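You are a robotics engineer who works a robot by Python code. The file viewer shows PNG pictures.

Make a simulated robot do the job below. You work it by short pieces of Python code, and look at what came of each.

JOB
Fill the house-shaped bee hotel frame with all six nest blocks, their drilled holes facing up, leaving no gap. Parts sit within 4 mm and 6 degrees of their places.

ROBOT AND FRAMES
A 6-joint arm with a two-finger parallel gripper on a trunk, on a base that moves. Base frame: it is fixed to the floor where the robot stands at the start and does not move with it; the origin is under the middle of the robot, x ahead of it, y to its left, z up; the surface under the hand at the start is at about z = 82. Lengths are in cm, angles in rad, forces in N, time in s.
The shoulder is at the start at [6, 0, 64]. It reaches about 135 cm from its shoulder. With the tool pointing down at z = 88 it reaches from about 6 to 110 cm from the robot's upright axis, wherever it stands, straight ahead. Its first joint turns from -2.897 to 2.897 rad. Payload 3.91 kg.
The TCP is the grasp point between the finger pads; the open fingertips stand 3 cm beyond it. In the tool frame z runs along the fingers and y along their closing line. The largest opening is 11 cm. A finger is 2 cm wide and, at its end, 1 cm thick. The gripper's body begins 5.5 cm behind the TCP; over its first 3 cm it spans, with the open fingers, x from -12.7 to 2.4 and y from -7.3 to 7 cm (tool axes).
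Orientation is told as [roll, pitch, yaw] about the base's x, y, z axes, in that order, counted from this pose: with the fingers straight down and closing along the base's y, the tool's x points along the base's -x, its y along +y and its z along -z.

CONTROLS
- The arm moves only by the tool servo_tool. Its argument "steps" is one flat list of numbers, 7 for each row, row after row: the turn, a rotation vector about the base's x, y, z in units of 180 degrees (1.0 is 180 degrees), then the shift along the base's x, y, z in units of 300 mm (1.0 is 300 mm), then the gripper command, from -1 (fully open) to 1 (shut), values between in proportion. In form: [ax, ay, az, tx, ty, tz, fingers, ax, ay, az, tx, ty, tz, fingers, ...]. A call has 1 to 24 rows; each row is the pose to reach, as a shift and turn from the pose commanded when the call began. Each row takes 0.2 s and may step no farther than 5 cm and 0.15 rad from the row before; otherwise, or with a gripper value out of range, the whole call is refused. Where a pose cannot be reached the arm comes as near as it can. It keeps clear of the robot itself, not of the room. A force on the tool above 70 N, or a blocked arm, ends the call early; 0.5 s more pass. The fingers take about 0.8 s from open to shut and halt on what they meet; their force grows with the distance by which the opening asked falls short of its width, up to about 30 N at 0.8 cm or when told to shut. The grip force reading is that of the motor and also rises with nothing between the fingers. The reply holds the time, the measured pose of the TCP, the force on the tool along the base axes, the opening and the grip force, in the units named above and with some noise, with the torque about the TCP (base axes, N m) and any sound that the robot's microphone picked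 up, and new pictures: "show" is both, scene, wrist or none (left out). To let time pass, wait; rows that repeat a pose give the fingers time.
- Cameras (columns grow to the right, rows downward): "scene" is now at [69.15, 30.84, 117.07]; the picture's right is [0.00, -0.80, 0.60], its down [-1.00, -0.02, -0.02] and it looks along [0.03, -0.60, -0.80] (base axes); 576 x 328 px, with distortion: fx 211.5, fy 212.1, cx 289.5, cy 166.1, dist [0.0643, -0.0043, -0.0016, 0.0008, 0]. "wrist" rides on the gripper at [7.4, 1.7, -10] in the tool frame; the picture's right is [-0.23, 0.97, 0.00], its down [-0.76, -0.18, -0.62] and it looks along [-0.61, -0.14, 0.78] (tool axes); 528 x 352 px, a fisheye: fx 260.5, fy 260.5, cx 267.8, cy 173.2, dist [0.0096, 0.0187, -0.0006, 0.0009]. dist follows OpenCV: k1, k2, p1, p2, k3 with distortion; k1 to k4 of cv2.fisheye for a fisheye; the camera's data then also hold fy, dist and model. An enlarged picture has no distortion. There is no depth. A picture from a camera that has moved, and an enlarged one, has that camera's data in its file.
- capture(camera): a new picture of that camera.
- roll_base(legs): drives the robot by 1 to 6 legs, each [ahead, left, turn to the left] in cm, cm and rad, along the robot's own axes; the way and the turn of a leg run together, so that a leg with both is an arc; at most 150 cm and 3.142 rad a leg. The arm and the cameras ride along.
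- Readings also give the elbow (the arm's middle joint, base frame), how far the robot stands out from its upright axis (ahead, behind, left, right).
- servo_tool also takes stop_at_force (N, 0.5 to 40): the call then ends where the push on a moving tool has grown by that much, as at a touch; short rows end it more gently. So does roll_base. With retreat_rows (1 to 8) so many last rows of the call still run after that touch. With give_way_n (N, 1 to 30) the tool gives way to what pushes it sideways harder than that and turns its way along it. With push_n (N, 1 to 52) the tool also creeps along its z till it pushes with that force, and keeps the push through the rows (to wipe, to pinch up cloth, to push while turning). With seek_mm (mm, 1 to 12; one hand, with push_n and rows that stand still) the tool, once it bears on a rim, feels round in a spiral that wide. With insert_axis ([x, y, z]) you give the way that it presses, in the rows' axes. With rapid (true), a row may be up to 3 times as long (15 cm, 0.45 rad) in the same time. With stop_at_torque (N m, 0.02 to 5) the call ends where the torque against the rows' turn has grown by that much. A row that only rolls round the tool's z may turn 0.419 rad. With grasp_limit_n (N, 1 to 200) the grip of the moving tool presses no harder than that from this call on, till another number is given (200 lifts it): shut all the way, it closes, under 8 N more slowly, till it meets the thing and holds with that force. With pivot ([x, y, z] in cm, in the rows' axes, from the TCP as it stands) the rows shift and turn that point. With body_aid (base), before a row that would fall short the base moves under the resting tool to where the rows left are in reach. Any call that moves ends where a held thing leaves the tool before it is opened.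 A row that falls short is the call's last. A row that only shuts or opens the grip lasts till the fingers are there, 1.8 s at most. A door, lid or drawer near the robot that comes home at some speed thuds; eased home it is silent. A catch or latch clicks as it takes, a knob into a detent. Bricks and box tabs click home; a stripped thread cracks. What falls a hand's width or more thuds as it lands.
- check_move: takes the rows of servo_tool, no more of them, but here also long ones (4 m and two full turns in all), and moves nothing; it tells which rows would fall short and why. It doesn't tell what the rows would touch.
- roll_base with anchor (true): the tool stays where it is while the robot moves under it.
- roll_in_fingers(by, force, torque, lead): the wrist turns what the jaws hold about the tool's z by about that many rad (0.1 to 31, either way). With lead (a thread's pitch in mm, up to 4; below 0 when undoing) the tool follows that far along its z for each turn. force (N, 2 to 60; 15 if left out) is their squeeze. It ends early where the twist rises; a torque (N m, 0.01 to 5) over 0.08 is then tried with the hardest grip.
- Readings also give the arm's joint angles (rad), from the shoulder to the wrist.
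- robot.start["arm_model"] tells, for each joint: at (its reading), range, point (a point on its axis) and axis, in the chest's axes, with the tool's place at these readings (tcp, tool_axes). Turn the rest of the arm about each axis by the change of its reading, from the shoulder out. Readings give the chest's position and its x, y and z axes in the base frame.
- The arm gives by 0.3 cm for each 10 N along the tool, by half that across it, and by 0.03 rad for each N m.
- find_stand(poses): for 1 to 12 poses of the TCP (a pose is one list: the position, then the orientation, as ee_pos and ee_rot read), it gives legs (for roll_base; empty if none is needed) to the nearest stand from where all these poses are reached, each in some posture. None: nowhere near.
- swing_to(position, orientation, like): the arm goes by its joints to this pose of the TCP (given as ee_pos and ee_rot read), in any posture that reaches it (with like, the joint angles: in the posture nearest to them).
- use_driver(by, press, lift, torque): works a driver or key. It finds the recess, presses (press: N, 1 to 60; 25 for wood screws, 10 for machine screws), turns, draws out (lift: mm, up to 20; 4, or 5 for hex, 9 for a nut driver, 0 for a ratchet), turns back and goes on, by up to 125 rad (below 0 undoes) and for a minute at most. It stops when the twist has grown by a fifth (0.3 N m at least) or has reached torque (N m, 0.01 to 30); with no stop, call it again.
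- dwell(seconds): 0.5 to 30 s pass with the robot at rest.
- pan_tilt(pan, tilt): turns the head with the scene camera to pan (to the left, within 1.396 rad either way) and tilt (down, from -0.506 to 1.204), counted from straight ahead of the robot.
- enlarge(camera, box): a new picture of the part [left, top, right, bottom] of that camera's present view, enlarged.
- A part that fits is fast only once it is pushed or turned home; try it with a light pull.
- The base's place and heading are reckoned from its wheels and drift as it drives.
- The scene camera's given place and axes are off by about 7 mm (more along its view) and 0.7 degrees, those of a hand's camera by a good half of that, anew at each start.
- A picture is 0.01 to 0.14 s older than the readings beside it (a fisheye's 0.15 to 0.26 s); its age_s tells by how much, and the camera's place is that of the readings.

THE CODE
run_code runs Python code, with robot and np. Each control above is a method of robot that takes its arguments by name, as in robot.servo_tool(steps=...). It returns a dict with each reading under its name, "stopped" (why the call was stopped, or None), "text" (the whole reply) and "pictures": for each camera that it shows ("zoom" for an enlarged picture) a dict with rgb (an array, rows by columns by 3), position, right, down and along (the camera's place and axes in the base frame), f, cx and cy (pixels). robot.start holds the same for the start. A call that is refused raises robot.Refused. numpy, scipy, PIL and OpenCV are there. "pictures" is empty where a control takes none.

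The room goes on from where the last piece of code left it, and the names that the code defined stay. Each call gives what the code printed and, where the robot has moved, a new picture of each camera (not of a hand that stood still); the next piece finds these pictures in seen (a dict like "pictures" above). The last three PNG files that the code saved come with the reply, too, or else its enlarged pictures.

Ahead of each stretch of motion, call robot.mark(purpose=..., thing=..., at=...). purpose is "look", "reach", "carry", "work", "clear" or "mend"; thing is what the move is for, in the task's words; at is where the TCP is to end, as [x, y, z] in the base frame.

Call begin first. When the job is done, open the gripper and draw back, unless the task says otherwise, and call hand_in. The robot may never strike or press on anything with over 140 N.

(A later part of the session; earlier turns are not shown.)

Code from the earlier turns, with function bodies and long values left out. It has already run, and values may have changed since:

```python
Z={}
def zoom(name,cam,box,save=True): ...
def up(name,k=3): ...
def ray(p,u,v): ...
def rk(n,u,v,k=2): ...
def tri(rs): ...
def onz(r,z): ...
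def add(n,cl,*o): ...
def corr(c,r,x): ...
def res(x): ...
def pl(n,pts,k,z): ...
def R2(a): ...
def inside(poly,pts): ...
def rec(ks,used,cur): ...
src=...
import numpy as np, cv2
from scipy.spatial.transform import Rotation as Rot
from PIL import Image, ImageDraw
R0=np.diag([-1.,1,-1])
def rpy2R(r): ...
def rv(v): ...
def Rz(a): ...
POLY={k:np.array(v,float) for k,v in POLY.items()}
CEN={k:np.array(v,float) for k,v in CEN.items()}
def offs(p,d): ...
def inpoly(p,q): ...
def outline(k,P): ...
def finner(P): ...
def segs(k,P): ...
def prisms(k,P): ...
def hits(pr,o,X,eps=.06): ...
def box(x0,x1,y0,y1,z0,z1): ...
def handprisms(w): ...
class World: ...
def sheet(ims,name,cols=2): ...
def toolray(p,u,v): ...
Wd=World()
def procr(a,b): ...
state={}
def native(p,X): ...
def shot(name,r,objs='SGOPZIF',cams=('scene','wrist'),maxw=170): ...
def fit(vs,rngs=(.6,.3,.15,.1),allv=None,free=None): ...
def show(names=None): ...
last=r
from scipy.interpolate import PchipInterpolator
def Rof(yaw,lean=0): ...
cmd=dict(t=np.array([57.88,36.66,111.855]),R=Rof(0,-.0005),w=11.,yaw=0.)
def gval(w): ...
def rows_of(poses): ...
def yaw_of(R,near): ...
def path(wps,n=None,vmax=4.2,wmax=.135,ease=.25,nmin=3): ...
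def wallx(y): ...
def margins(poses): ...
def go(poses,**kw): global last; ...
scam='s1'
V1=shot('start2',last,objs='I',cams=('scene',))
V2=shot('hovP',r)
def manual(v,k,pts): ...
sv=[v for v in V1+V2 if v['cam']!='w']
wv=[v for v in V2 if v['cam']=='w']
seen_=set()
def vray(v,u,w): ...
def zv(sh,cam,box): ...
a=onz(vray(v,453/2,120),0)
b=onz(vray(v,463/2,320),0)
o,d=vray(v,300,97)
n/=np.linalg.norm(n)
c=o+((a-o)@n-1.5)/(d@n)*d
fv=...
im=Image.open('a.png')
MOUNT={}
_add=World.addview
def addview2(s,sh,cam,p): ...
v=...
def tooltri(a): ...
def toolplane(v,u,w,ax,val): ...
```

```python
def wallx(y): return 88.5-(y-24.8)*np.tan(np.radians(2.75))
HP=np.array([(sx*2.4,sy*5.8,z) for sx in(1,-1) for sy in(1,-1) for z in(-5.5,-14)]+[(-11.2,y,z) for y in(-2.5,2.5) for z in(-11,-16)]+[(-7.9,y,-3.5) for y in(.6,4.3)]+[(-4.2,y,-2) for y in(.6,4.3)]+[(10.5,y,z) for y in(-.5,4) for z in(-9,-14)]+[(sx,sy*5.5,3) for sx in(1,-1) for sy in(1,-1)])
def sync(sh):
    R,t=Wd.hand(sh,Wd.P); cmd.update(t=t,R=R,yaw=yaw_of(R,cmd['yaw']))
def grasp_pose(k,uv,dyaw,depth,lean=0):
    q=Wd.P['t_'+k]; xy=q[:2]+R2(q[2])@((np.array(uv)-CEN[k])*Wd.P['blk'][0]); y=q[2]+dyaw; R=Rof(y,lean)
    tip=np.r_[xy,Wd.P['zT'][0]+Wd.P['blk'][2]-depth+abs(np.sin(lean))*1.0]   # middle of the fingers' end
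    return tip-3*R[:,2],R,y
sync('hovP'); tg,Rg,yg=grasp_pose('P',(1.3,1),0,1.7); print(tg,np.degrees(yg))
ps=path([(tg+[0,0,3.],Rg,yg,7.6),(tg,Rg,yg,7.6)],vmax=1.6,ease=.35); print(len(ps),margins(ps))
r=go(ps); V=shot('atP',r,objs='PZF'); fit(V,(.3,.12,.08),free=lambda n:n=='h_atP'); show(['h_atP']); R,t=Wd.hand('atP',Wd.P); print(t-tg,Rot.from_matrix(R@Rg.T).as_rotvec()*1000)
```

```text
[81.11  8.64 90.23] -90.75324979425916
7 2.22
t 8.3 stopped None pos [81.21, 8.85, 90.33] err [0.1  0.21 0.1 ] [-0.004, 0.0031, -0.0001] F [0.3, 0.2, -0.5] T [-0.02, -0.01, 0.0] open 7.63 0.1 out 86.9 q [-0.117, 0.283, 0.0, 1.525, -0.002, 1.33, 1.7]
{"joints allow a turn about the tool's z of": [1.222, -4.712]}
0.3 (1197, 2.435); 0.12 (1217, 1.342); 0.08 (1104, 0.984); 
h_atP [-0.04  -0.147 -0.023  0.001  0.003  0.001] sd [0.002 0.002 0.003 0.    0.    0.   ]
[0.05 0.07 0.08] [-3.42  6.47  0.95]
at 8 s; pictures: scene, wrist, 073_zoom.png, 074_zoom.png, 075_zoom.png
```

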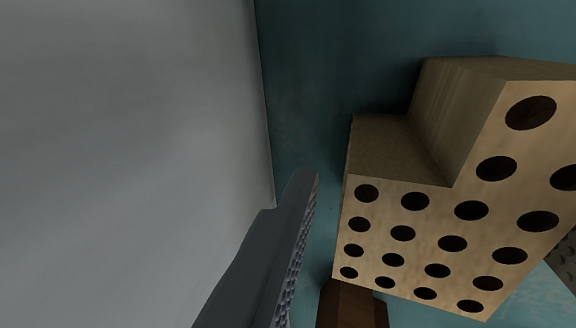

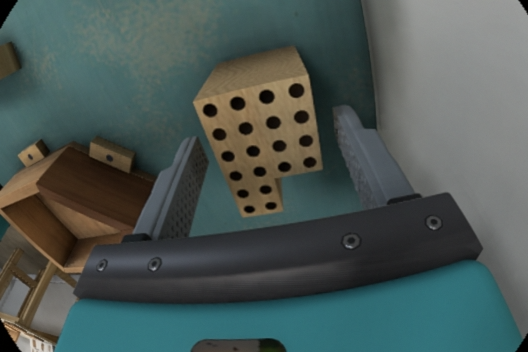

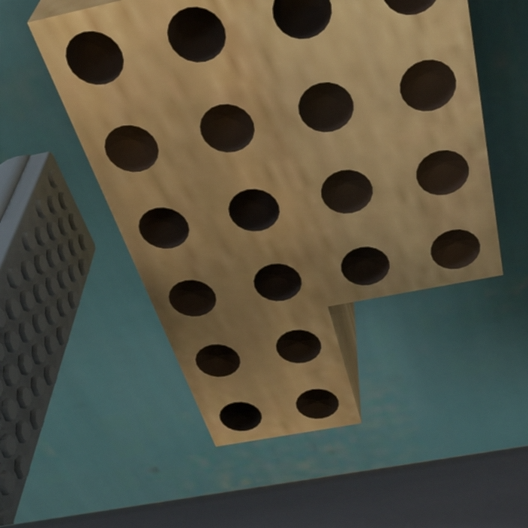

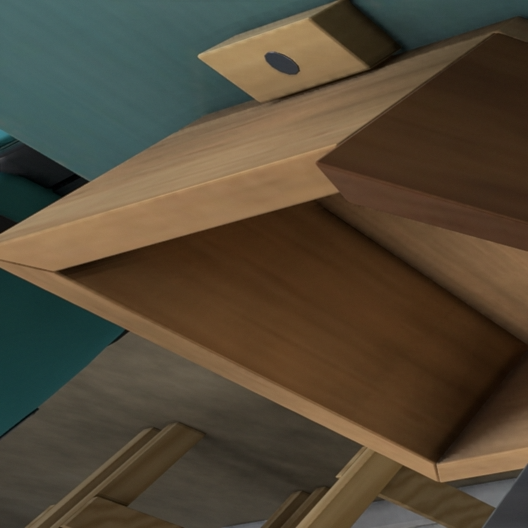

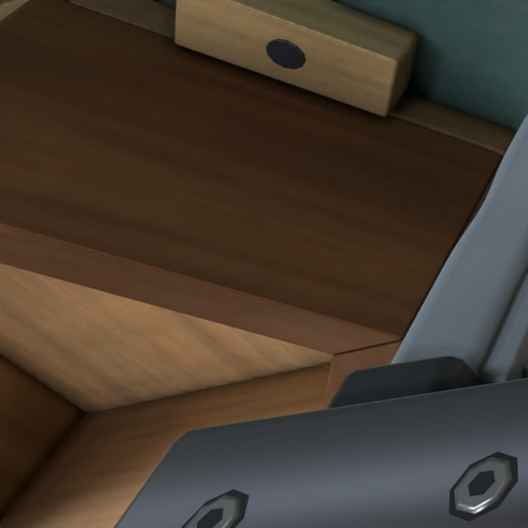

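```python
fit(V,(.25,.15,.1,.08),allv=Wd.views); show()
def stats(vs):
    for v in vs: print(v['shot'],v['cam'],int(v['f']),{k:(len(m['q']),round(float(np.median(np.abs(Wd.resid(v,k,Wd.P)))),2)) for k,m in v.get('m',{}).items()})
stats(V); R,t=Wd.hand('atP',Wd.P); tg,Rg,yg=grasp_pose('P',(1.3,1),0,1.7); print(t-tg,Rot.from_matrix(R@Rg.T).as_rotvec()*1000)
sheet([Wd.draw(v,1) for v in V if v['cam']!='w'],'a.png',3); sheet([Wd.draw(v,1) for v in V if v['cam']=='w'],'b.png',3)
```

```text
0.25 (7474, 0.206); 0.15 (7486, 0.193); 0.1 (7486, 0.188); 0.08 (7486, 0.185); 
blk [2.807 0.039 7.01 ] sd [0.006 0.001 0.016]
frm [ 0.07   1.185  1.183  4.955  5.575 -0.007] sd [0.005 0.005 0.009 0.012 0.015 0.009]
zT [81.789 82.662] sd [0.282 0.282]
c_w [-0.083 -0.111  0.219 -0.003  0.001  0.005] sd [0.076 0.188 0.231 0.001 0.003 0.003]
c_s0 [-0.673  0.502 -0.714 -0.009 -0.007 -0.002] sd [0.174 0.093 0.229 0.003 0.001 0.003]
t_S [ 55.988 -15.978  -2.582] sd [0.115 0.069 0.005]
r_S [0.366] sd [0.01]
t_G [ 75.689 -13.754   1.957] sd [0.116 0.104 0.005]
r_G [0.365] sd [0.007]
t_O [69.122 29.402 -3.04 ] sd [0.085 0.075 0.004]
r_O [0.374] sd [0.004]
t_P [81.262  8.659 -1.583] sd [0.064 0.11  0.004]
r_P [0.377] sd [0.001]
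t_Z [81.822 24.877  2.846] sd [0.084 0.116 0.004]
r_Z [0.376] sd [0.003]
t_I [56.746 21.229 -1.73 ] sd [0.051 0.038 0.004]
r_I [0.374] sd [0.003]
F [56.134  3.242 -1.523] sd [0.045 0.036 0.004]
h_start [-0.01   0.021 -0.053 -0.003 -0.    -0.   ] sd [0.032 0.032 0.03  0.001 0.001 0.001]
c_s1 [-0.671  0.322 -0.621 -0.011 -0.004 -0.001] sd [0.106 0.172 0.237 0.001 0.002 0.003]
h_start2 [ 0.004 -0.022  0.063 -0.001 -0.001 -0.001] sd [0.033 0.032 0.03  0.001 0.001 0.001]
h_hovP [ 0.024  0.077 -0.016  0.001 -0.004  0.001] sd [0.029 0.028 0.024 0.001 0.001 0.001]
h_atP [-0.017 -0.079  0.006  0.    -0.     0.   ] sd [0.028 0.028 0.032 0.001 0.001 0.001]
atP s1 765 {'P': (65, 0.77)}
atP s1 748 {'P': (99, 0.5)}
atP s1 766 {'P': (103, 0.36)}
atP s1 779 {'P': (65, 0.14)}
atP s1 771 {'P': (63, 0.33)}
atP s1 771 {'P': (76, 0.64)}
atP s1 1108 {'Z': (49, 0.32)}
atP w 846 {'P': (202, 0.17)}
atP w 918 {'P': (267, 0.2)}
atP w 709 {'F': (173, 0.35)}
atP w 948 {'F': (65, 0.32)}
[-0.07  0.11  0.24] [-3.67  2.76 -0.8 ]
at 8 s; pictures: a.png, b.png
```

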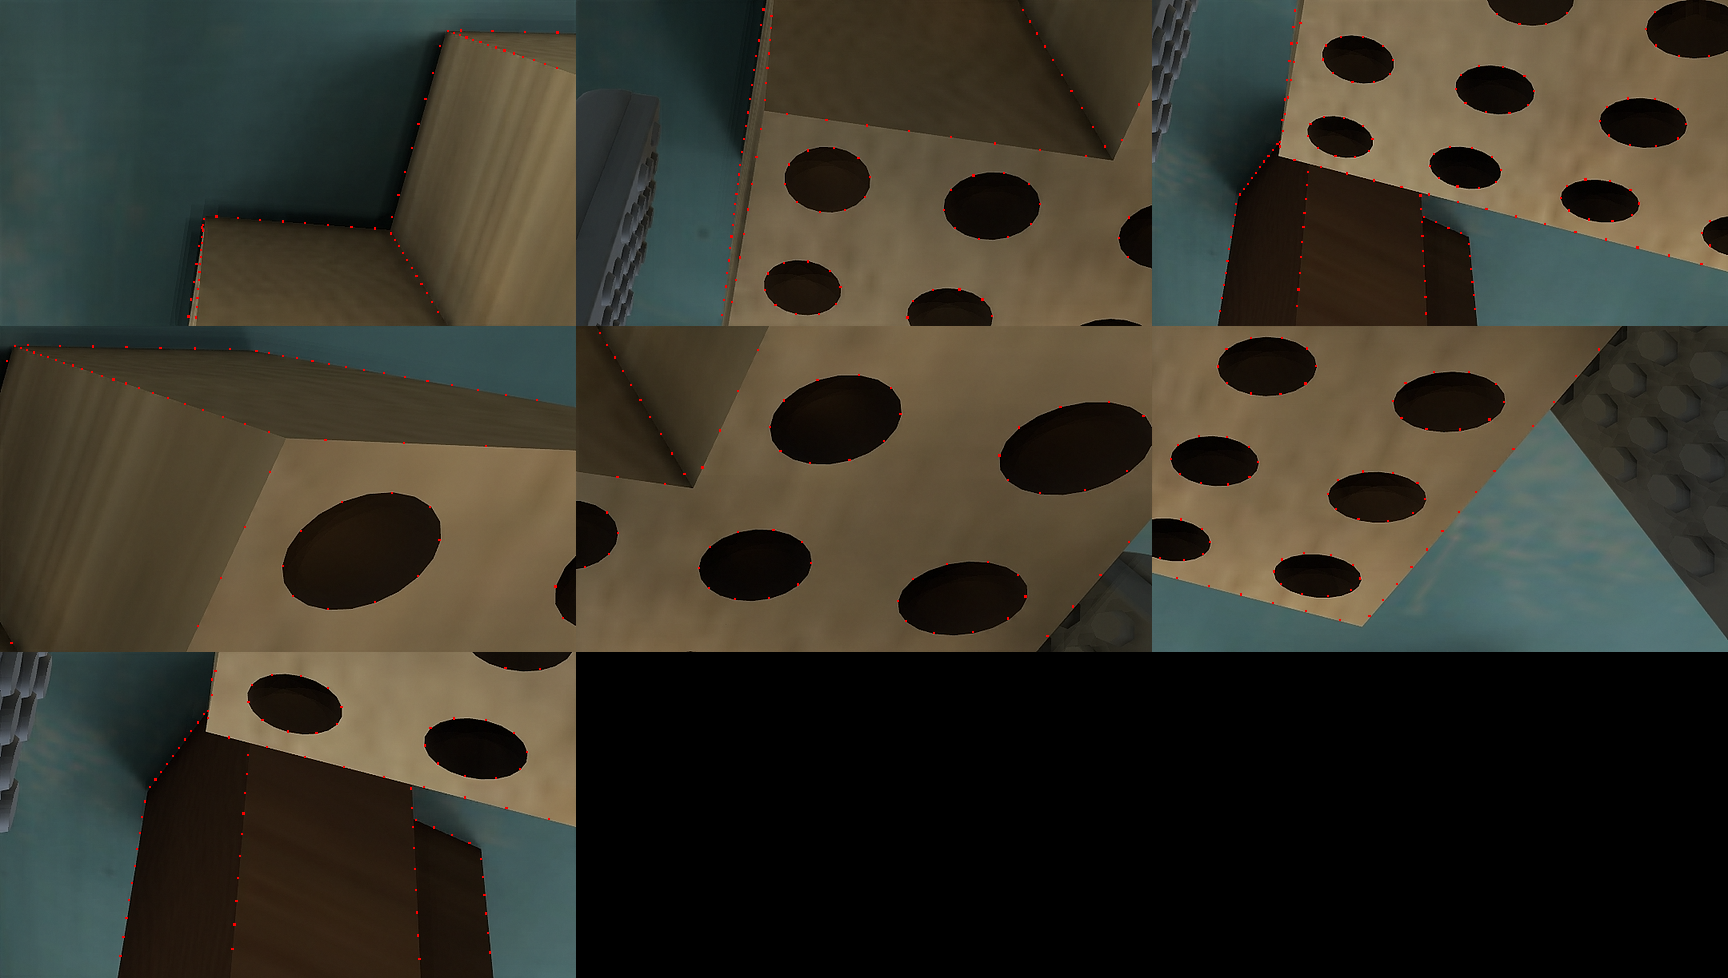

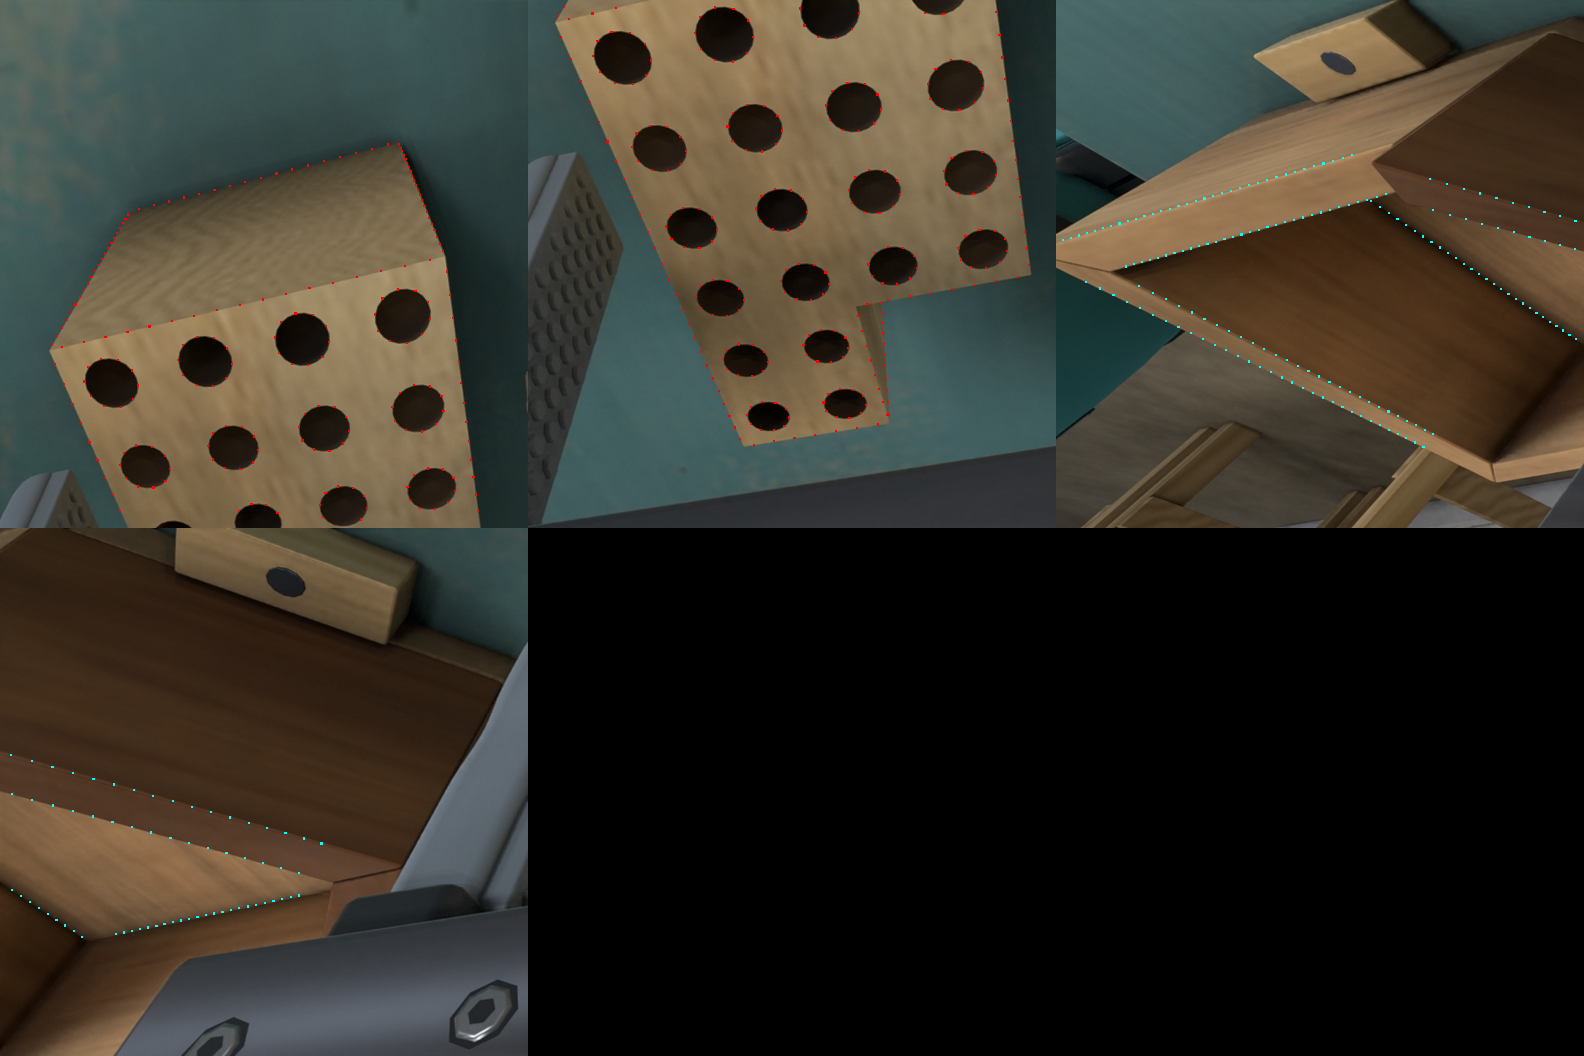

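```python
Vb=shot('atPb',last,objs='PZF'); Wd.P['h_atPb']=Wd.P['h_atP'].copy()
for v in Vb: Wd.match(v,.1)
stats(Vb)
print([Wd.shots[n][c]['age_s'] for n in('atP','atPb') for c in('scene','wrist')],[Wd.shots[n][c]['position'] for n in('atP','atPb') for c in('scene','wrist')])
for a,b in zip(V,Vb):
    if a['rgb'].shape==b['rgb'].shape: print(a['cam'],a['cx'],b['cx'],np.abs(a['rgb'].astype(float)-b['rgb']).mean().round(2))
```

```text
atPb s1 765 {'P': (63, 0.97)}
atPb s1 748 {'P': (98, 0.55)}
atPb s1 775 {'P': (100, 0.38)}
atPb s1 778 {'P': (70, 0.17)}
atPb s1 769 {'P': (64, 0.3)}
atPb s1 779 {'P': (80, 0.62)}
atPb s1 1077 {'Z': (49, 0.31)}
atPb w 852 {'P': (200, 0.26)}
atPb w 925 {'P': (270, 0.32)}
atPb w 712 {'F': (172, 0.31)}
atPb w 950 {'F': (65, 0.32)}
[0.027, 0.189, 0.027, 0.189] [array([83.78,  3.05, 93.96]), array([ 83.03,  16.08, 100.45]), array([83.78,  3.05, 93.96]), array([ 83.03,  16.08, 100.45])]
s1 -24.0 -10.7 5.53
s1 -17.8 -4.5 8.17
s1 -23.0 -12.9 11.37
s1 -465.8 -443.9 7.09
s1 -454.8 -438.4 7.31
s1 -454.8 -441.1 12.28
s1 -10.5 5.3 7.67
w 305.4 296.0 8.62
w 305.2 296.0 13.06
w 1169.0 1171.1 9.95
w 941.1 939.8 6.33
at 8 s; pictures: 087_zoom.png, 088_zoom.png, 089_zoom.png
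```

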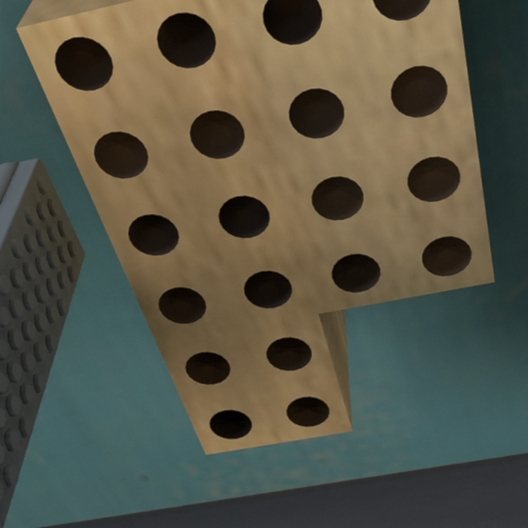

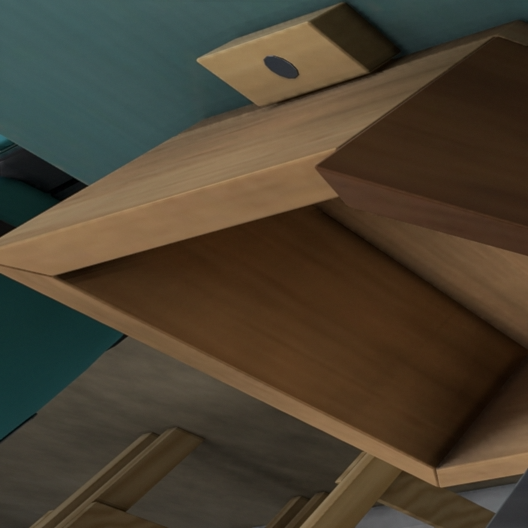

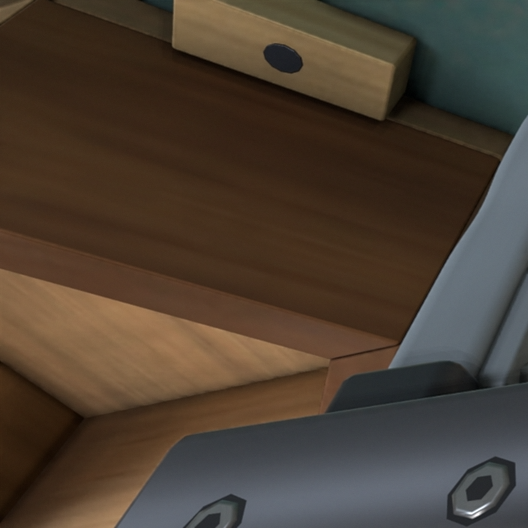

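```python
for v in Vb: Wd.views.remove(v) if False else None
Wd.views=[v for v in Wd.views if v['shot']!='atPb']
def cam2(s,v,P):
    R,t=s.hand(v['shot'],P); e=P['c_'+v['cam']]+P.get('e_'+v['shot']+v['cam'],0)
    return R@v['Rc']@rv(e[3:]), t+R@(v['tc']+v['Rc']@e[:3])
def proj2(s,v,X,P):
    R,t=s.cam(v,P); c=(X-t)@R; k=P['k_'+v['cam'][0]]; x=c[:,:2]/c[:,2:]; r2=np.minimum((x**2).sum(1),6)[:,None]
    x=x*(1+k[0]+k[3]*r2)+k[1:3]
    return v['f']*x+[v['cx'],v['cy']],c[:,2]
def deps2(s,v,k):
    kind,n=s.shots[v['shot']]['state'][k]; e='e_'+v['shot']+v['cam']
    return ['h_'+v['shot'],'c_'+v['cam'],'k_'+v['cam'][0],n,'blk']+(['zT'] if kind!='held' else [])+(['frm'] if k=='F' else ['r_'+k,'hz'])+(['F'] if kind=='in' else [])+([e] if e in s.P else [])
_pts=World.pts
def pts2(s,k,P,sel):
    X,T=_pts(s,k,P,sel); X[len(sel[0]):,2]+=P['hz'][0]; return X,T
World.cam=cam2; World.proj=proj2; World.deps=deps2; World.pts=pts2
Wd.par('k_s',np.zeros(4),[.01,.01,.01,.003]); Wd.par('k_w',np.zeros(4),[.01,.01,.01,.003]); Wd.par('hz',[0.],[.05])
import copy; P0=copy.deepcopy(Wd.P)
print('hz',Wd.solve(Wd.views,free=lambda n:n[:2]!='k_'),Wd.P['hz'])
print('k',Wd.solve(Wd.views)); np.set_printoptions(precision=4); print(Wd.P['k_s'],Wd.P['k_w'],Wd.sd['k_s'],Wd.sd['k_w'],Wd.P['hz']); stats(V)
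P1=copy.deepcopy(Wd.P)
for sh in('start2','hovP','atP'): Wd.par('e_'+sh+'s1',np.zeros(6),[.05]*3+[.003]*3)
print('e',Wd.solve(Wd.views)); print(Wd.P['k_s'],Wd.P['k_w']); show([n for n in Wd.P if n[:2] in('e_','h_','c_')]+['blk','zT']); stats(V); np.set_printoptions(precision=2)
```

```text
hz (7486, 0.185) [-0.]
k (7486, 0.197)
[-0.0031 -0.0008 -0.0013 -0.0014] [ 0.0001 -0.0018  0.0002  0.0003] [0.0007 0.0007 0.0005 0.0006] [0.0009 0.001  0.0009 0.0005] [-0.0009]
atP s1 765 {'P': (65, 0.77)}
atP s1 748 {'P': (99, 0.39)}
atP s1 766 {'P': (103, 0.31)}
atP s1 779 {'P': (65, 0.26)}
atP s1 771 {'P': (63, 0.28)}
atP s1 771 {'P': (76, 0.5)}
atP s1 1108 {'Z': (49, 0.27)}
atP w 846 {'P': (202, 0.16)}
atP w 918 {'P': (267, 0.19)}
atP w 709 {'F': (173, 0.37)}
atP w 948 {'F': (65, 0.25)}
e (7486, 0.128)
[ 0.0002 -0.0002 -0.0007 -0.0001] [ 0.0002 -0.0004 -0.001   0.0001]
c_w [-0.028 -0.122  0.218 -0.002 -0.     0.005] sd [0.081 0.189 0.232 0.001 0.003 0.003]
c_s0 [-0.708  0.46  -0.742 -0.009 -0.006 -0.002] sd [0.176 0.095 0.232 0.003 0.001 0.003]
h_start [-0.001  0.01   0.005 -0.002 -0.    -0.001] sd [0.037 0.036 0.035 0.001 0.001 0.001]
c_s1 [-0.7    0.353 -0.705 -0.009 -0.005 -0.002] sd [0.116 0.175 0.239 0.002 0.003 0.004]
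h_start2 [-0.005 -0.01   0.019 -0.    -0.    -0.   ] sd [0.037 0.036 0.036 0.001 0.001 0.001]
h_hovP [ 0.042  0.077 -0.071 -0.    -0.001  0.   ] sd [0.029 0.029 0.025 0.001 0.001 0.001]
h_atP [-0.035 -0.079  0.046  0.001 -0.001  0.   ] sd [0.028 0.029 0.033 0.001 0.001 0.001]
e_start2s1 [ 0.007  0.024 -0.025  0.     0.001  0.001] sd [0.043 0.044 0.042 0.002 0.002 0.002]
e_hovPs1 [-0.022  0.022 -0.065 -0.001 -0.    -0.   ] sd [0.033 0.034 0.033 0.002 0.002 0.002]
e_atPs1 [ 0.008 -0.043  0.087 -0.001 -0.001 -0.001] sd [0.033 0.034 0.033 0.002 0.002 0.002]
blk [2.811 0.039 7.021] sd [0.007 0.001 0.018]
zT [81.8   82.692] sd [0.283 0.283]
atP s1 765 {'P': (65, 0.14)}
atP s1 748 {'P': (99, 0.12)}
atP s1 766 {'P': (103, 0.12)}
atP s1 779 {'P': (65, 0.14)}
atP s1 771 {'P': (63, 0.25)}
atP s1 771 {'P': (76, 0.1)}
atP s1 1108 {'Z': (49, 0.08)}
atP w 846 {'P': (202, 0.11)}
atP w 918 {'P': (267, 0.13)}
atP w 709 {'F': (173, 0.32)}
atP w 948 {'F': (65, 0.36)}
at 8 s; pictures: none, as the robot has not moved
```

```python
for n in [n for n in Wd.P if n[:2]=='e_']: del Wd.P[n]
for n in('k_s','k_w'): Wd.par(n,np.zeros(4),[1e-5]*4)
Wd.par('hz',[0.],[1e-5])
def handv(s,v,P):
    S=s.shots[v['shot']]; d=P['h_'+v['shot']]+(P.get('l_'+v['shot'],0) if v['cam']=='w' else 0); return rv(d[3:])@S['R'],S['t']+d[:3]
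def cam3(s,v,P):
    R,t=handv(s,v,P); e=P['c_'+v['cam']]; return R@v['Rc']@rv(e[3:]), t+R@(v['tc']+v['Rc']@e[:3])
def proj3(s,v,X,P):
    R,t=s.cam(v,P); c=(X-t)@R; return v['f']*c[:,:2]/c[:,2:]+[v['cx'],v['cy']],c[:,2]
def deps3(s,v,k):
    kind,n=s.shots[v['shot']]['state'][k]; l='l_'+v['shot']
    return (['h_'+v['shot'],'zT']+([l] if l in s.P and v['cam']=='w' else []) if kind!='held' else [])+['c_'+v['cam'],n,'blk']+(['frm'] if k=='F' else ['r_'+k])+(['F'] if kind=='in' else [])
# a held block rides with the hand of that very picture
src2=src.replace("s.obj(v['shot'],k,P)","s.objv(v,k,P)").replace("s.obj(v['shot'],j,P)","s.objv(v,j,P)").replace("s.obj(v['shot'],o,s.P)","s.objv(v,o,s.P)").replace("Rj,tj=s.hand(v['shot'],P)","Rj,tj=handv(s,v,P)").replace('class World:','class World2:')
exec(src2[src2.index('class World2:'):src2.index('def sheet')])
def objv(s,v,k,P):
    kind,n=s.shots[v['shot']]['state'][k]
    if kind!='held': return s.obj(v['shot'],k,P)
    q=P[n]; R,t=handv(s,v,P); Rh,th=s.nom[n]; return R@Rh@rv(q[3:]),t+R@(th+Rh@q[:3])
World2.objv=objv; World2.cam=cam3; World2.proj=proj3; World2.deps=deps3; World2.addview=addview2; Wd.__class__=World2
for sh in('hovP','atP'): Wd.par('l_'+sh,np.zeros(6),[.15]*3+[.003]*3)
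for n in Wd.P:
    if n[:2]=='h_': Wd.pri[n]=(np.zeros(6),np.array([.05]*3+[.002]*3))
print(Wd.solve(Wd.views,it=4)); show([n for n in Wd.P if n[:2] in('l_','h_','c_')]+['blk','zT','frm']); stats(V)
robot.mark(purpose='reach',thing='large pale nest block',at=list(cmd['t']))
r=go([(cmd['t'],cmd['R'],4.4)]); print(r['text'])
```

```text
(7486, 0.132)
c_w [-0.088 -0.117  0.246 -0.003 -0.001  0.004] sd [0.103 0.192 0.237 0.001 0.003 0.003]
c_s0 [-0.663  0.535 -0.707 -0.01  -0.005 -0.002] sd [0.181 0.11  0.234 0.003 0.002 0.003]
h_start [-0.005  0.012 -0.014 -0.001 -0.    -0.   ] sd [0.046 0.046 0.046 0.001 0.001 0.002]
c_s1 [-0.601  0.421 -0.722 -0.009 -0.005 -0.002] sd [0.121 0.181 0.242 0.002 0.002 0.004]
h_start2 [-0.005 -0.014  0.018 -0.001 -0.001 -0.001] sd [0.046 0.046 0.044 0.001 0.001 0.001]
h_hovP [ 0.036  0.072  0.012  0.    -0.001  0.   ] sd [0.036 0.035 0.031 0.001 0.001 0.001]
h_atP [-0.025 -0.073 -0.017  0.001 -0.001  0.   ] sd [0.035 0.035 0.04  0.001 0.001 0.001]
l_hovP [-0.023  0.016 -0.053  0.    -0.001 -0.   ] sd [0.063 0.065 0.06  0.002 0.002 0.002]
l_atP [-0.044 -0.001  0.117  0.    -0.001 -0.   ] sd [0.063 0.065 0.06  0.002 0.002 0.002]
blk [2.8   0.039 6.999] sd [0.008 0.001 0.021]
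zT [81.897 82.798] sd [0.293 0.293]
frm [0.066 1.182 1.199 4.939 5.546 0.002] sd [0.005 0.006 0.009 0.016 0.019 0.009]
atP s1 765 {'P': (65, 0.14)}
atP s1 748 {'P': (99, 0.12)}
atP s1 766 {'P': (103, 0.12)}
atP s1 779 {'P': (65, 0.16)}
atP s1 771 {'P': (63, 0.25)}
atP s1 771 {'P': (76, 0.12)}
atP s1 1108 {'Z': (49, 0.05)}
atP w 846 {'P': (202, 0.1)}
atP w 918 {'P': (267, 0.14)}
atP w 709 {'F': (173, 0.3)}
atP w 948 {'F': (65, 0.35)}
t 9.2 stopped None pos [81.16, 8.82, 90.39] err [0.05 0.18 0.16] [-0.004, 0.0031, -0.0001] F [0.1, -1.0, -0.1] T [-0.03, 0.02, -0.03] open 5.51 29.6 out 86.9 q [-0.117, 0.284, 0.0, 1.524, -0.003, 1.333, 1.702]
{'mean force': [0.02, -0.06, 0.34], "joints allow a turn about the tool's z of": [1.222, -4.712]}
clock: 9.2
ee_pos: [81.16, 8.82, 90.39]
ee_rot: [-0.003, -0.004, -1.584]
wrist_force: [0.1, -1.0, -0.1]
mean force: [0.02, -0.06, 0.34]
ft_torque: [-0.03, 0.02, -0.03]
opening: 5.51
gripper_force: 29.6
joint angles: [-0.117, 0.284, 0.0, 1.524, -0.003, 1.333, 1.702]
elbow: [26.73, 2.66, 119.86]
joints allow a turn about the tool's z of: [1.222, -4.712]
robot x, y, heading: [-0.21, -0.05, -0.002]
stands out: [86.9, 30.5, 30.5, 30.5]
chest position: [6.2, 0.05, 63.96]
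chest axes: [[1.0, 0.0, -0.0043], [0.0, 1.0, -0.0004], [0.0043, 0.0004, 1.0]]
head pan, tilt: [0.272, 0.529]
at 9 s; pictures: scene, wrist
```

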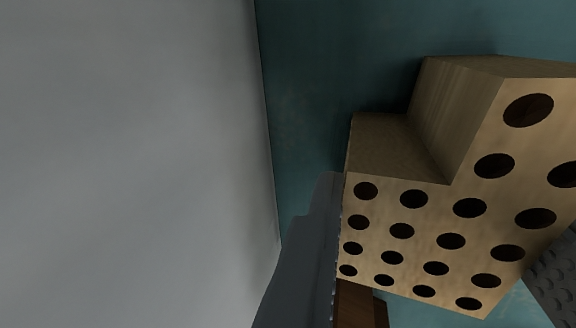

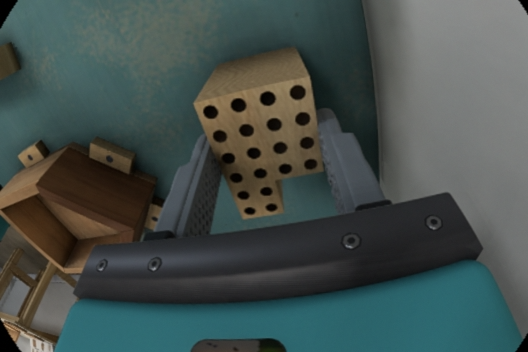

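```python
_shot=shot
def shot(name,r,**kw):
    vs=_shot(name,r,**kw); Wd.par('l_'+name,np.zeros(6),[.1]*3+[.002]*3); Wd.pri['h_'+name]=(np.zeros(6),np.array([.07]*3+[.002]*3)); return vs
def hold(k,r,name=None):
    name=name or 'g_'+k
    Rh=rpy2R(r['ee_rot']); th=np.array(r['ee_pos']); q=Wd.P['t_'+k]
    Wd.nom[name]=(Rh.T@Rz(q[2]),Rh.T@(np.r_[q[:2],Wd.P['zT'][0]]-th)); Wd.par(name,np.zeros(6),[1]*3+[.1]*3); state[k]=('held',name)
def rehold(k,name):
    Wd.nom[name]=inhand(k); Wd.par(name,np.zeros(6),[1]*3+[.1]*3); state[k]=('held',name)
def inhand(k):
    n=state[k][1]; Rh,th=Wd.nom[n]; q=Wd.P[n]; return Rh@rv(q[3:]),th+Rh@q[:3]
def place_pose(k,du,dv,dz,dth=0):
    f=Wd.P['F']; Rf=Rz(f[2]); to=np.r_[f[:2],Wd.P['zT'][1]]+Rf@(np.r_[(CEN[k]-CEN['F'])*Wd.P['blk'][0],0]+[du,dv,dz])
    Ri,ti=inhand(k); R=Rf@Rz(dth)@Ri.T; return to-R@ti,R
def relF(sh,k):
    R,t=Wd.obj(sh,k,Wd.P); f=Wd.P['F']; Rf=Rz(f[2])
    return Rf.T@(t-np.r_[f[:2],Wd.P['zT'][1]])-np.r_[(CEN[k]-CEN['F'])*Wd.P['blk'][0],0],Rot.from_matrix(Rf.T@R).as_rotvec()
def path(wps,n=None,vmax=4.2,wmax=.135,ease=.25,nmin=3,tail=1):
    Q=[]
    for t,R,yh,w in [(cmd['t'],cmd['R'],cmd['yaw'],cmd['w'])]+list(wps):
        y=yaw_of(R,yh); Q.append(np.r_[t,y,Rot.from_matrix(Rz(-y)@R@R0.T).as_rotvec(),w])
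    Q=np.array(Q); d=np.diff(Q,axis=0); L=np.maximum(np.maximum(np.linalg.norm(d[:,:3],axis=1)/vmax,np.linalg.norm(d[:,3:7],axis=1)/wmax),.3)
    f=PchipInterpolator(np.r_[0,np.cumsum(L)],Q,axis=0); s=np.linspace(0,L.sum(),600); q=f(s); d=np.diff(q,axis=0)
    c=np.r_[0,np.cumsum(np.maximum(np.maximum(np.linalg.norm(d[:,:3],axis=1)/vmax,np.linalg.norm(d[:,3:7],axis=1)/wmax),1e-4))]
    e0=ease; e1=ease*1.5
    n=n or max(nmin,int(np.ceil(c[-1]/(1-e0/2-e1/2))))
    if n>24: n=24; sc=max(1-c[-1]/24,.02)/(e0/2+e1/2); e0*=sc; e1*=sc
    u=np.linspace(0,1,2001); vv=np.minimum(1,u/e0)*np.sin(np.minimum(1,(1-u)/e1)*np.pi/2)**2; pp=np.cumsum(vv); pp/=pp[-1]
    ss=np.interp(np.interp(np.arange(1,n+1)/n,u,pp)*c[-1],c,s); q=f(ss); q[-1]=Q[-1]
    return [(a[:3],Rz(a[3])@rv(a[4:7])@R0,a[7]) for a in q]
def clearance(poses,k=None,skip=''):
    """least distance of the held block's foot and of the fingertips to other things (cm, rough)"""
    Wd.shots['_']=dict(state=dict(state)); prs_=[]
    for j in state:
        if j==k or j in skip: continue
        R,t=Wd.obj('_',j,Wd.P)
        for p,z0,z1 in prisms(j,Wd.P): prs_.append((j,(p@R[:2,:2].T+t[:2]).astype(np.float32).reshape(-1,1,2),z1+t[2]))
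    o=[]
    for t,R,w in poses:
        if k:
            Ri,ti=inhand(k); p=outline(k,Wd.P); p=np.concatenate([p+(np.roll(p,-1,0)-p)*a for a in np.arange(0,1,.1)]); X=np.c_[p,np.zeros(len(p))]@Ri.T+ti
        else: X=np.array([(x_,s_*(w/2+y_),3) for x_ in(-1,0,1) for y_ in(0,1) for s_ in(1,-1)])
        X=X@R.T+t; best=(9,'')
        for j,c,zt_ in prs_:
            for x_ in X:
                dz=x_[2]-zt_
                if dz>best[0]: continue
                dd=-cv2.pointPolygonTest(c,(float(x_[0]),float(x_[1])),True); dist=np.hypot(max(dd,0),max(dz,0)) if max(dd,dz)>0 else max(dd,dz)
                if dist<best[0]: best=(dist,j)
        o.append('%.2f%s'%best)
    return ' '.join(o)
hold('P',last); V=shot('gripP',last,objs='P'); fit(V,(.25,.1,.06),free=lambda n:n=='g_P'); show(['g_P']); print(inhand('P')[1])
th,Rh=place_pose('P',.15,.15,5.6); yh=np.radians(-87); t0=cmd['t'].copy()
ps=path([(t0+[-.3,0,3.5],cmd['R'],yh,4.4),(np.r_[t0[0]-6,t0[1]-.5,98.2],cmd['R'],yh,4.4),(np.r_[th[:2]+[5,.3],98.4],Rh,yh,4.4),(th,Rh,yh,4.4)],vmax=3.6)
print(th,len(ps),margins(ps),clearance(ps,'P'),robot.check_move(steps=rows_of(ps))['text'])
```

```text
0.25 (858, 0.752); 0.1 (861, 0.606); 0.06 (866, 0.588); 
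g_P [ 0.007  0.016  0.045 -0.002  0.001 -0.004] sd [0.003 0.004 0.002 0.001 0.    0.   ]
[-0.11  0.06  8.45]
[53.32  5.13 96.85] 14 2.23 7.98Z 7.98Z 8.01Z 6.29F 3.41F 1.48F 1.53F 1.58F 1.60F 1.81F 1.59F 0.99F 0.74F 0.71F every row is in reach
at 9 s; pictures: scene, wrist, 098_zoom.png, 100_zoom.png, 101_zoom.png
```

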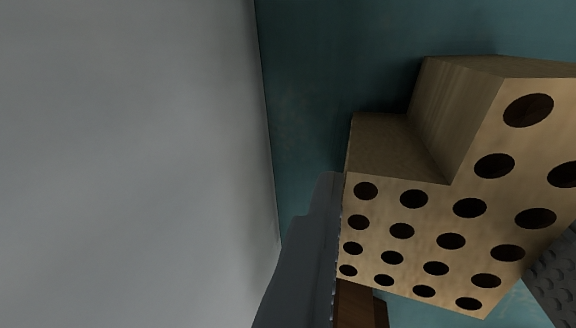

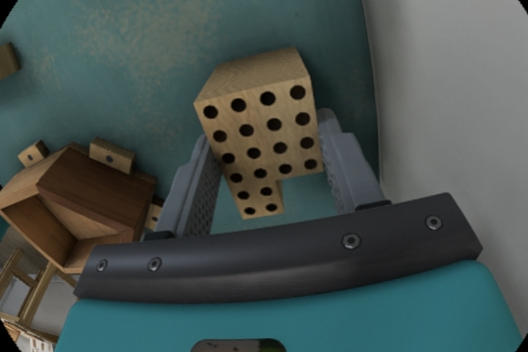

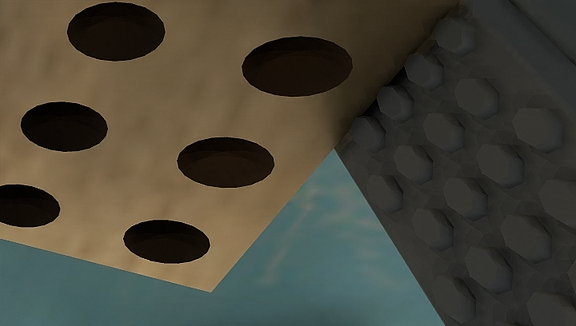

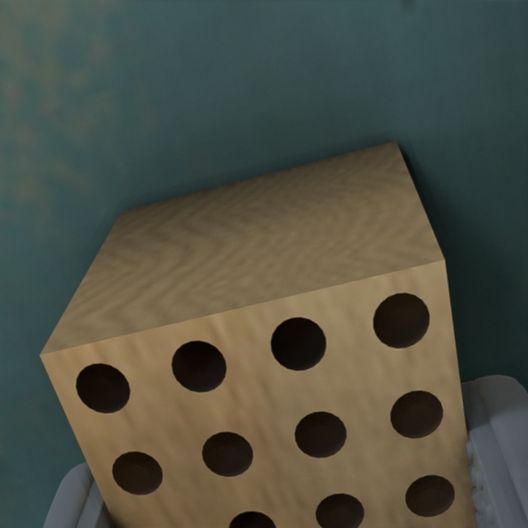

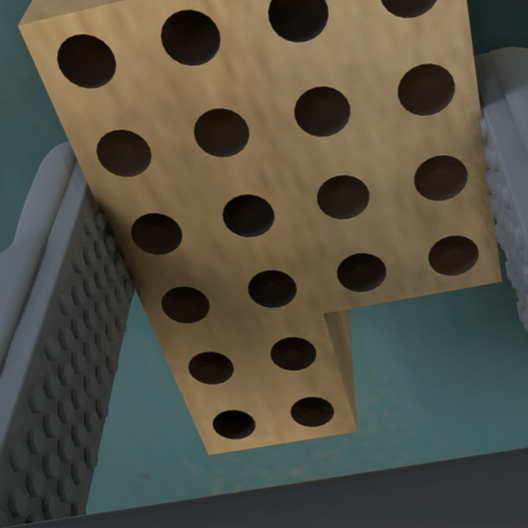

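```python
fit(V,(.06,),allv=Wd.views); stats(V)
robot.mark(purpose='carry',thing='large pale nest block',at=list(place_pose('P',0,0,0)[0]))
r=go(ps)
rehold('P','g_P2'); V=shot('hovP2',r,objs='PFISG'); fit(V,(.4,.2,.1),free=lambda n:n in('g_P2','h_hovP2','l_hovP2')); fit(V,(.1,.06),allv=Wd.views); stats(V)
show(['g_P2','h_hovP2','l_hovP2','F','blk','frm','zT','c_w','c_s1']); a,b=relF('hovP2','P'); print(a,b*1000)
sheet([Wd.draw(v,1) for v in V if v['cam']!='w'],'a.png',3); sheet([Wd.draw(v,1) for v in V if v['cam']=='w'],'b.png',3)
```

```text
0.06 (8352, 0.135); 
gripP s1 765 {'P': (65, 0.15)}
gripP s1 748 {'P': (75, 0.18)}
gripP s1 765 {'P': (81, 0.1)}
gripP s1 779 {'P': (66, 0.17)}
gripP s1 771 {'P': (64, 0.25)}
gripP s1 771 {'P': (70, 0.13)}
gripP w 861 {'P': (192, 0.14)}
gripP w 933 {'P': (253, 0.16)}
t 11.7 stopped stopped in row 11: the held thing left the tool; the commanded pose is now the measured one pos [62.67, 6.27, 98.58] err [9.35 1.14 1.73] [0.0033, -0.0008, -0.0101] F [-0.1, 1.2, -0.3] T [0.02, -0.01, -0.03] open 4.43 0.1 out 68.8 q [-0.11, -0.044, 0.0, 1.775, -0.002, 1.408, 1.639]
{"joints allow a turn about the tool's z of": [1.222, -4.538], 'stopped in row 11': 'the held thing left the tool; the commanded pose is now the measured one'}
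0.4 (848, 4.282); 0.2 (732, 2.032); 0.1 (608, 0.792); 
0.1 (8956, 0.145); 0.06 (8873, 0.141); 
hovP2 s1 765 {'P': (8, 1.02)}
hovP2 s1 755 {'P': (16, 1.68)}
hovP2 s1 766 {'P': (37, 2.71)}
hovP2 s1 779 {}
hovP2 s1 779 {'P': (19, 3.01)}
hovP2 s1 771 {'P': (18, 2.14)}
hovP2 s1 904 {'F': (29, 0.5)}
hovP2 s1 896 {}
hovP2 s1 897 {}
hovP2 s1 952 {}
hovP2 s1 971 {}
hovP2 s1 974 {'I': (60, 0.1)}
hovP2 w 855 {'P': (59, 1.14)}
hovP2 w 926 {'P': (56, 1.32)}
hovP2 w 870 {'F': (109, 0.12)}
hovP2 w 970 {'F': (85, 0.41)}
hovP2 w 1047 {}
hovP2 w 1134 {}
hovP2 w 1646 {'G': (25, 0.22)}
g_P2 [-0.065 -0.058 -0.046 -0.01   0.006  0.003] sd [0.081 0.067 0.259 0.003 0.002 0.004]
h_hovP2 [ 0.058 -0.002 -0.047  0.     0.     0.   ] sd [0.047 0.055 0.035 0.002 0.001 0.001]
l_hovP2 [-0.347 -0.064  0.066  0.     0.002  0.001] sd [0.044 0.027 0.043 0.002 0.002 0.001]
F [56.108  3.289 -1.525] sd [0.046 0.043 0.003]
blk [2.801 0.039 7.   ] sd [0.006 0.001 0.016]
frm [ 0.064  1.185  1.201  4.941  5.546 -0.001] sd [0.004 0.004 0.009 0.013 0.015 0.008]
zT [81.914 82.814] sd [0.263 0.263]
c_w [-0.099 -0.113  0.276 -0.003 -0.002  0.005] sd [0.07  0.171 0.211 0.001 0.002 0.003]
c_s1 [-0.617  0.401 -0.757 -0.009 -0.006 -0.001] sd [0.103 0.149 0.219 0.001 0.002 0.003]
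[-0.64  9.51  7.24] [-8.66  7.87 -2.95]
at 12 s; pictures: scene, wrist, a.png, b.png
```

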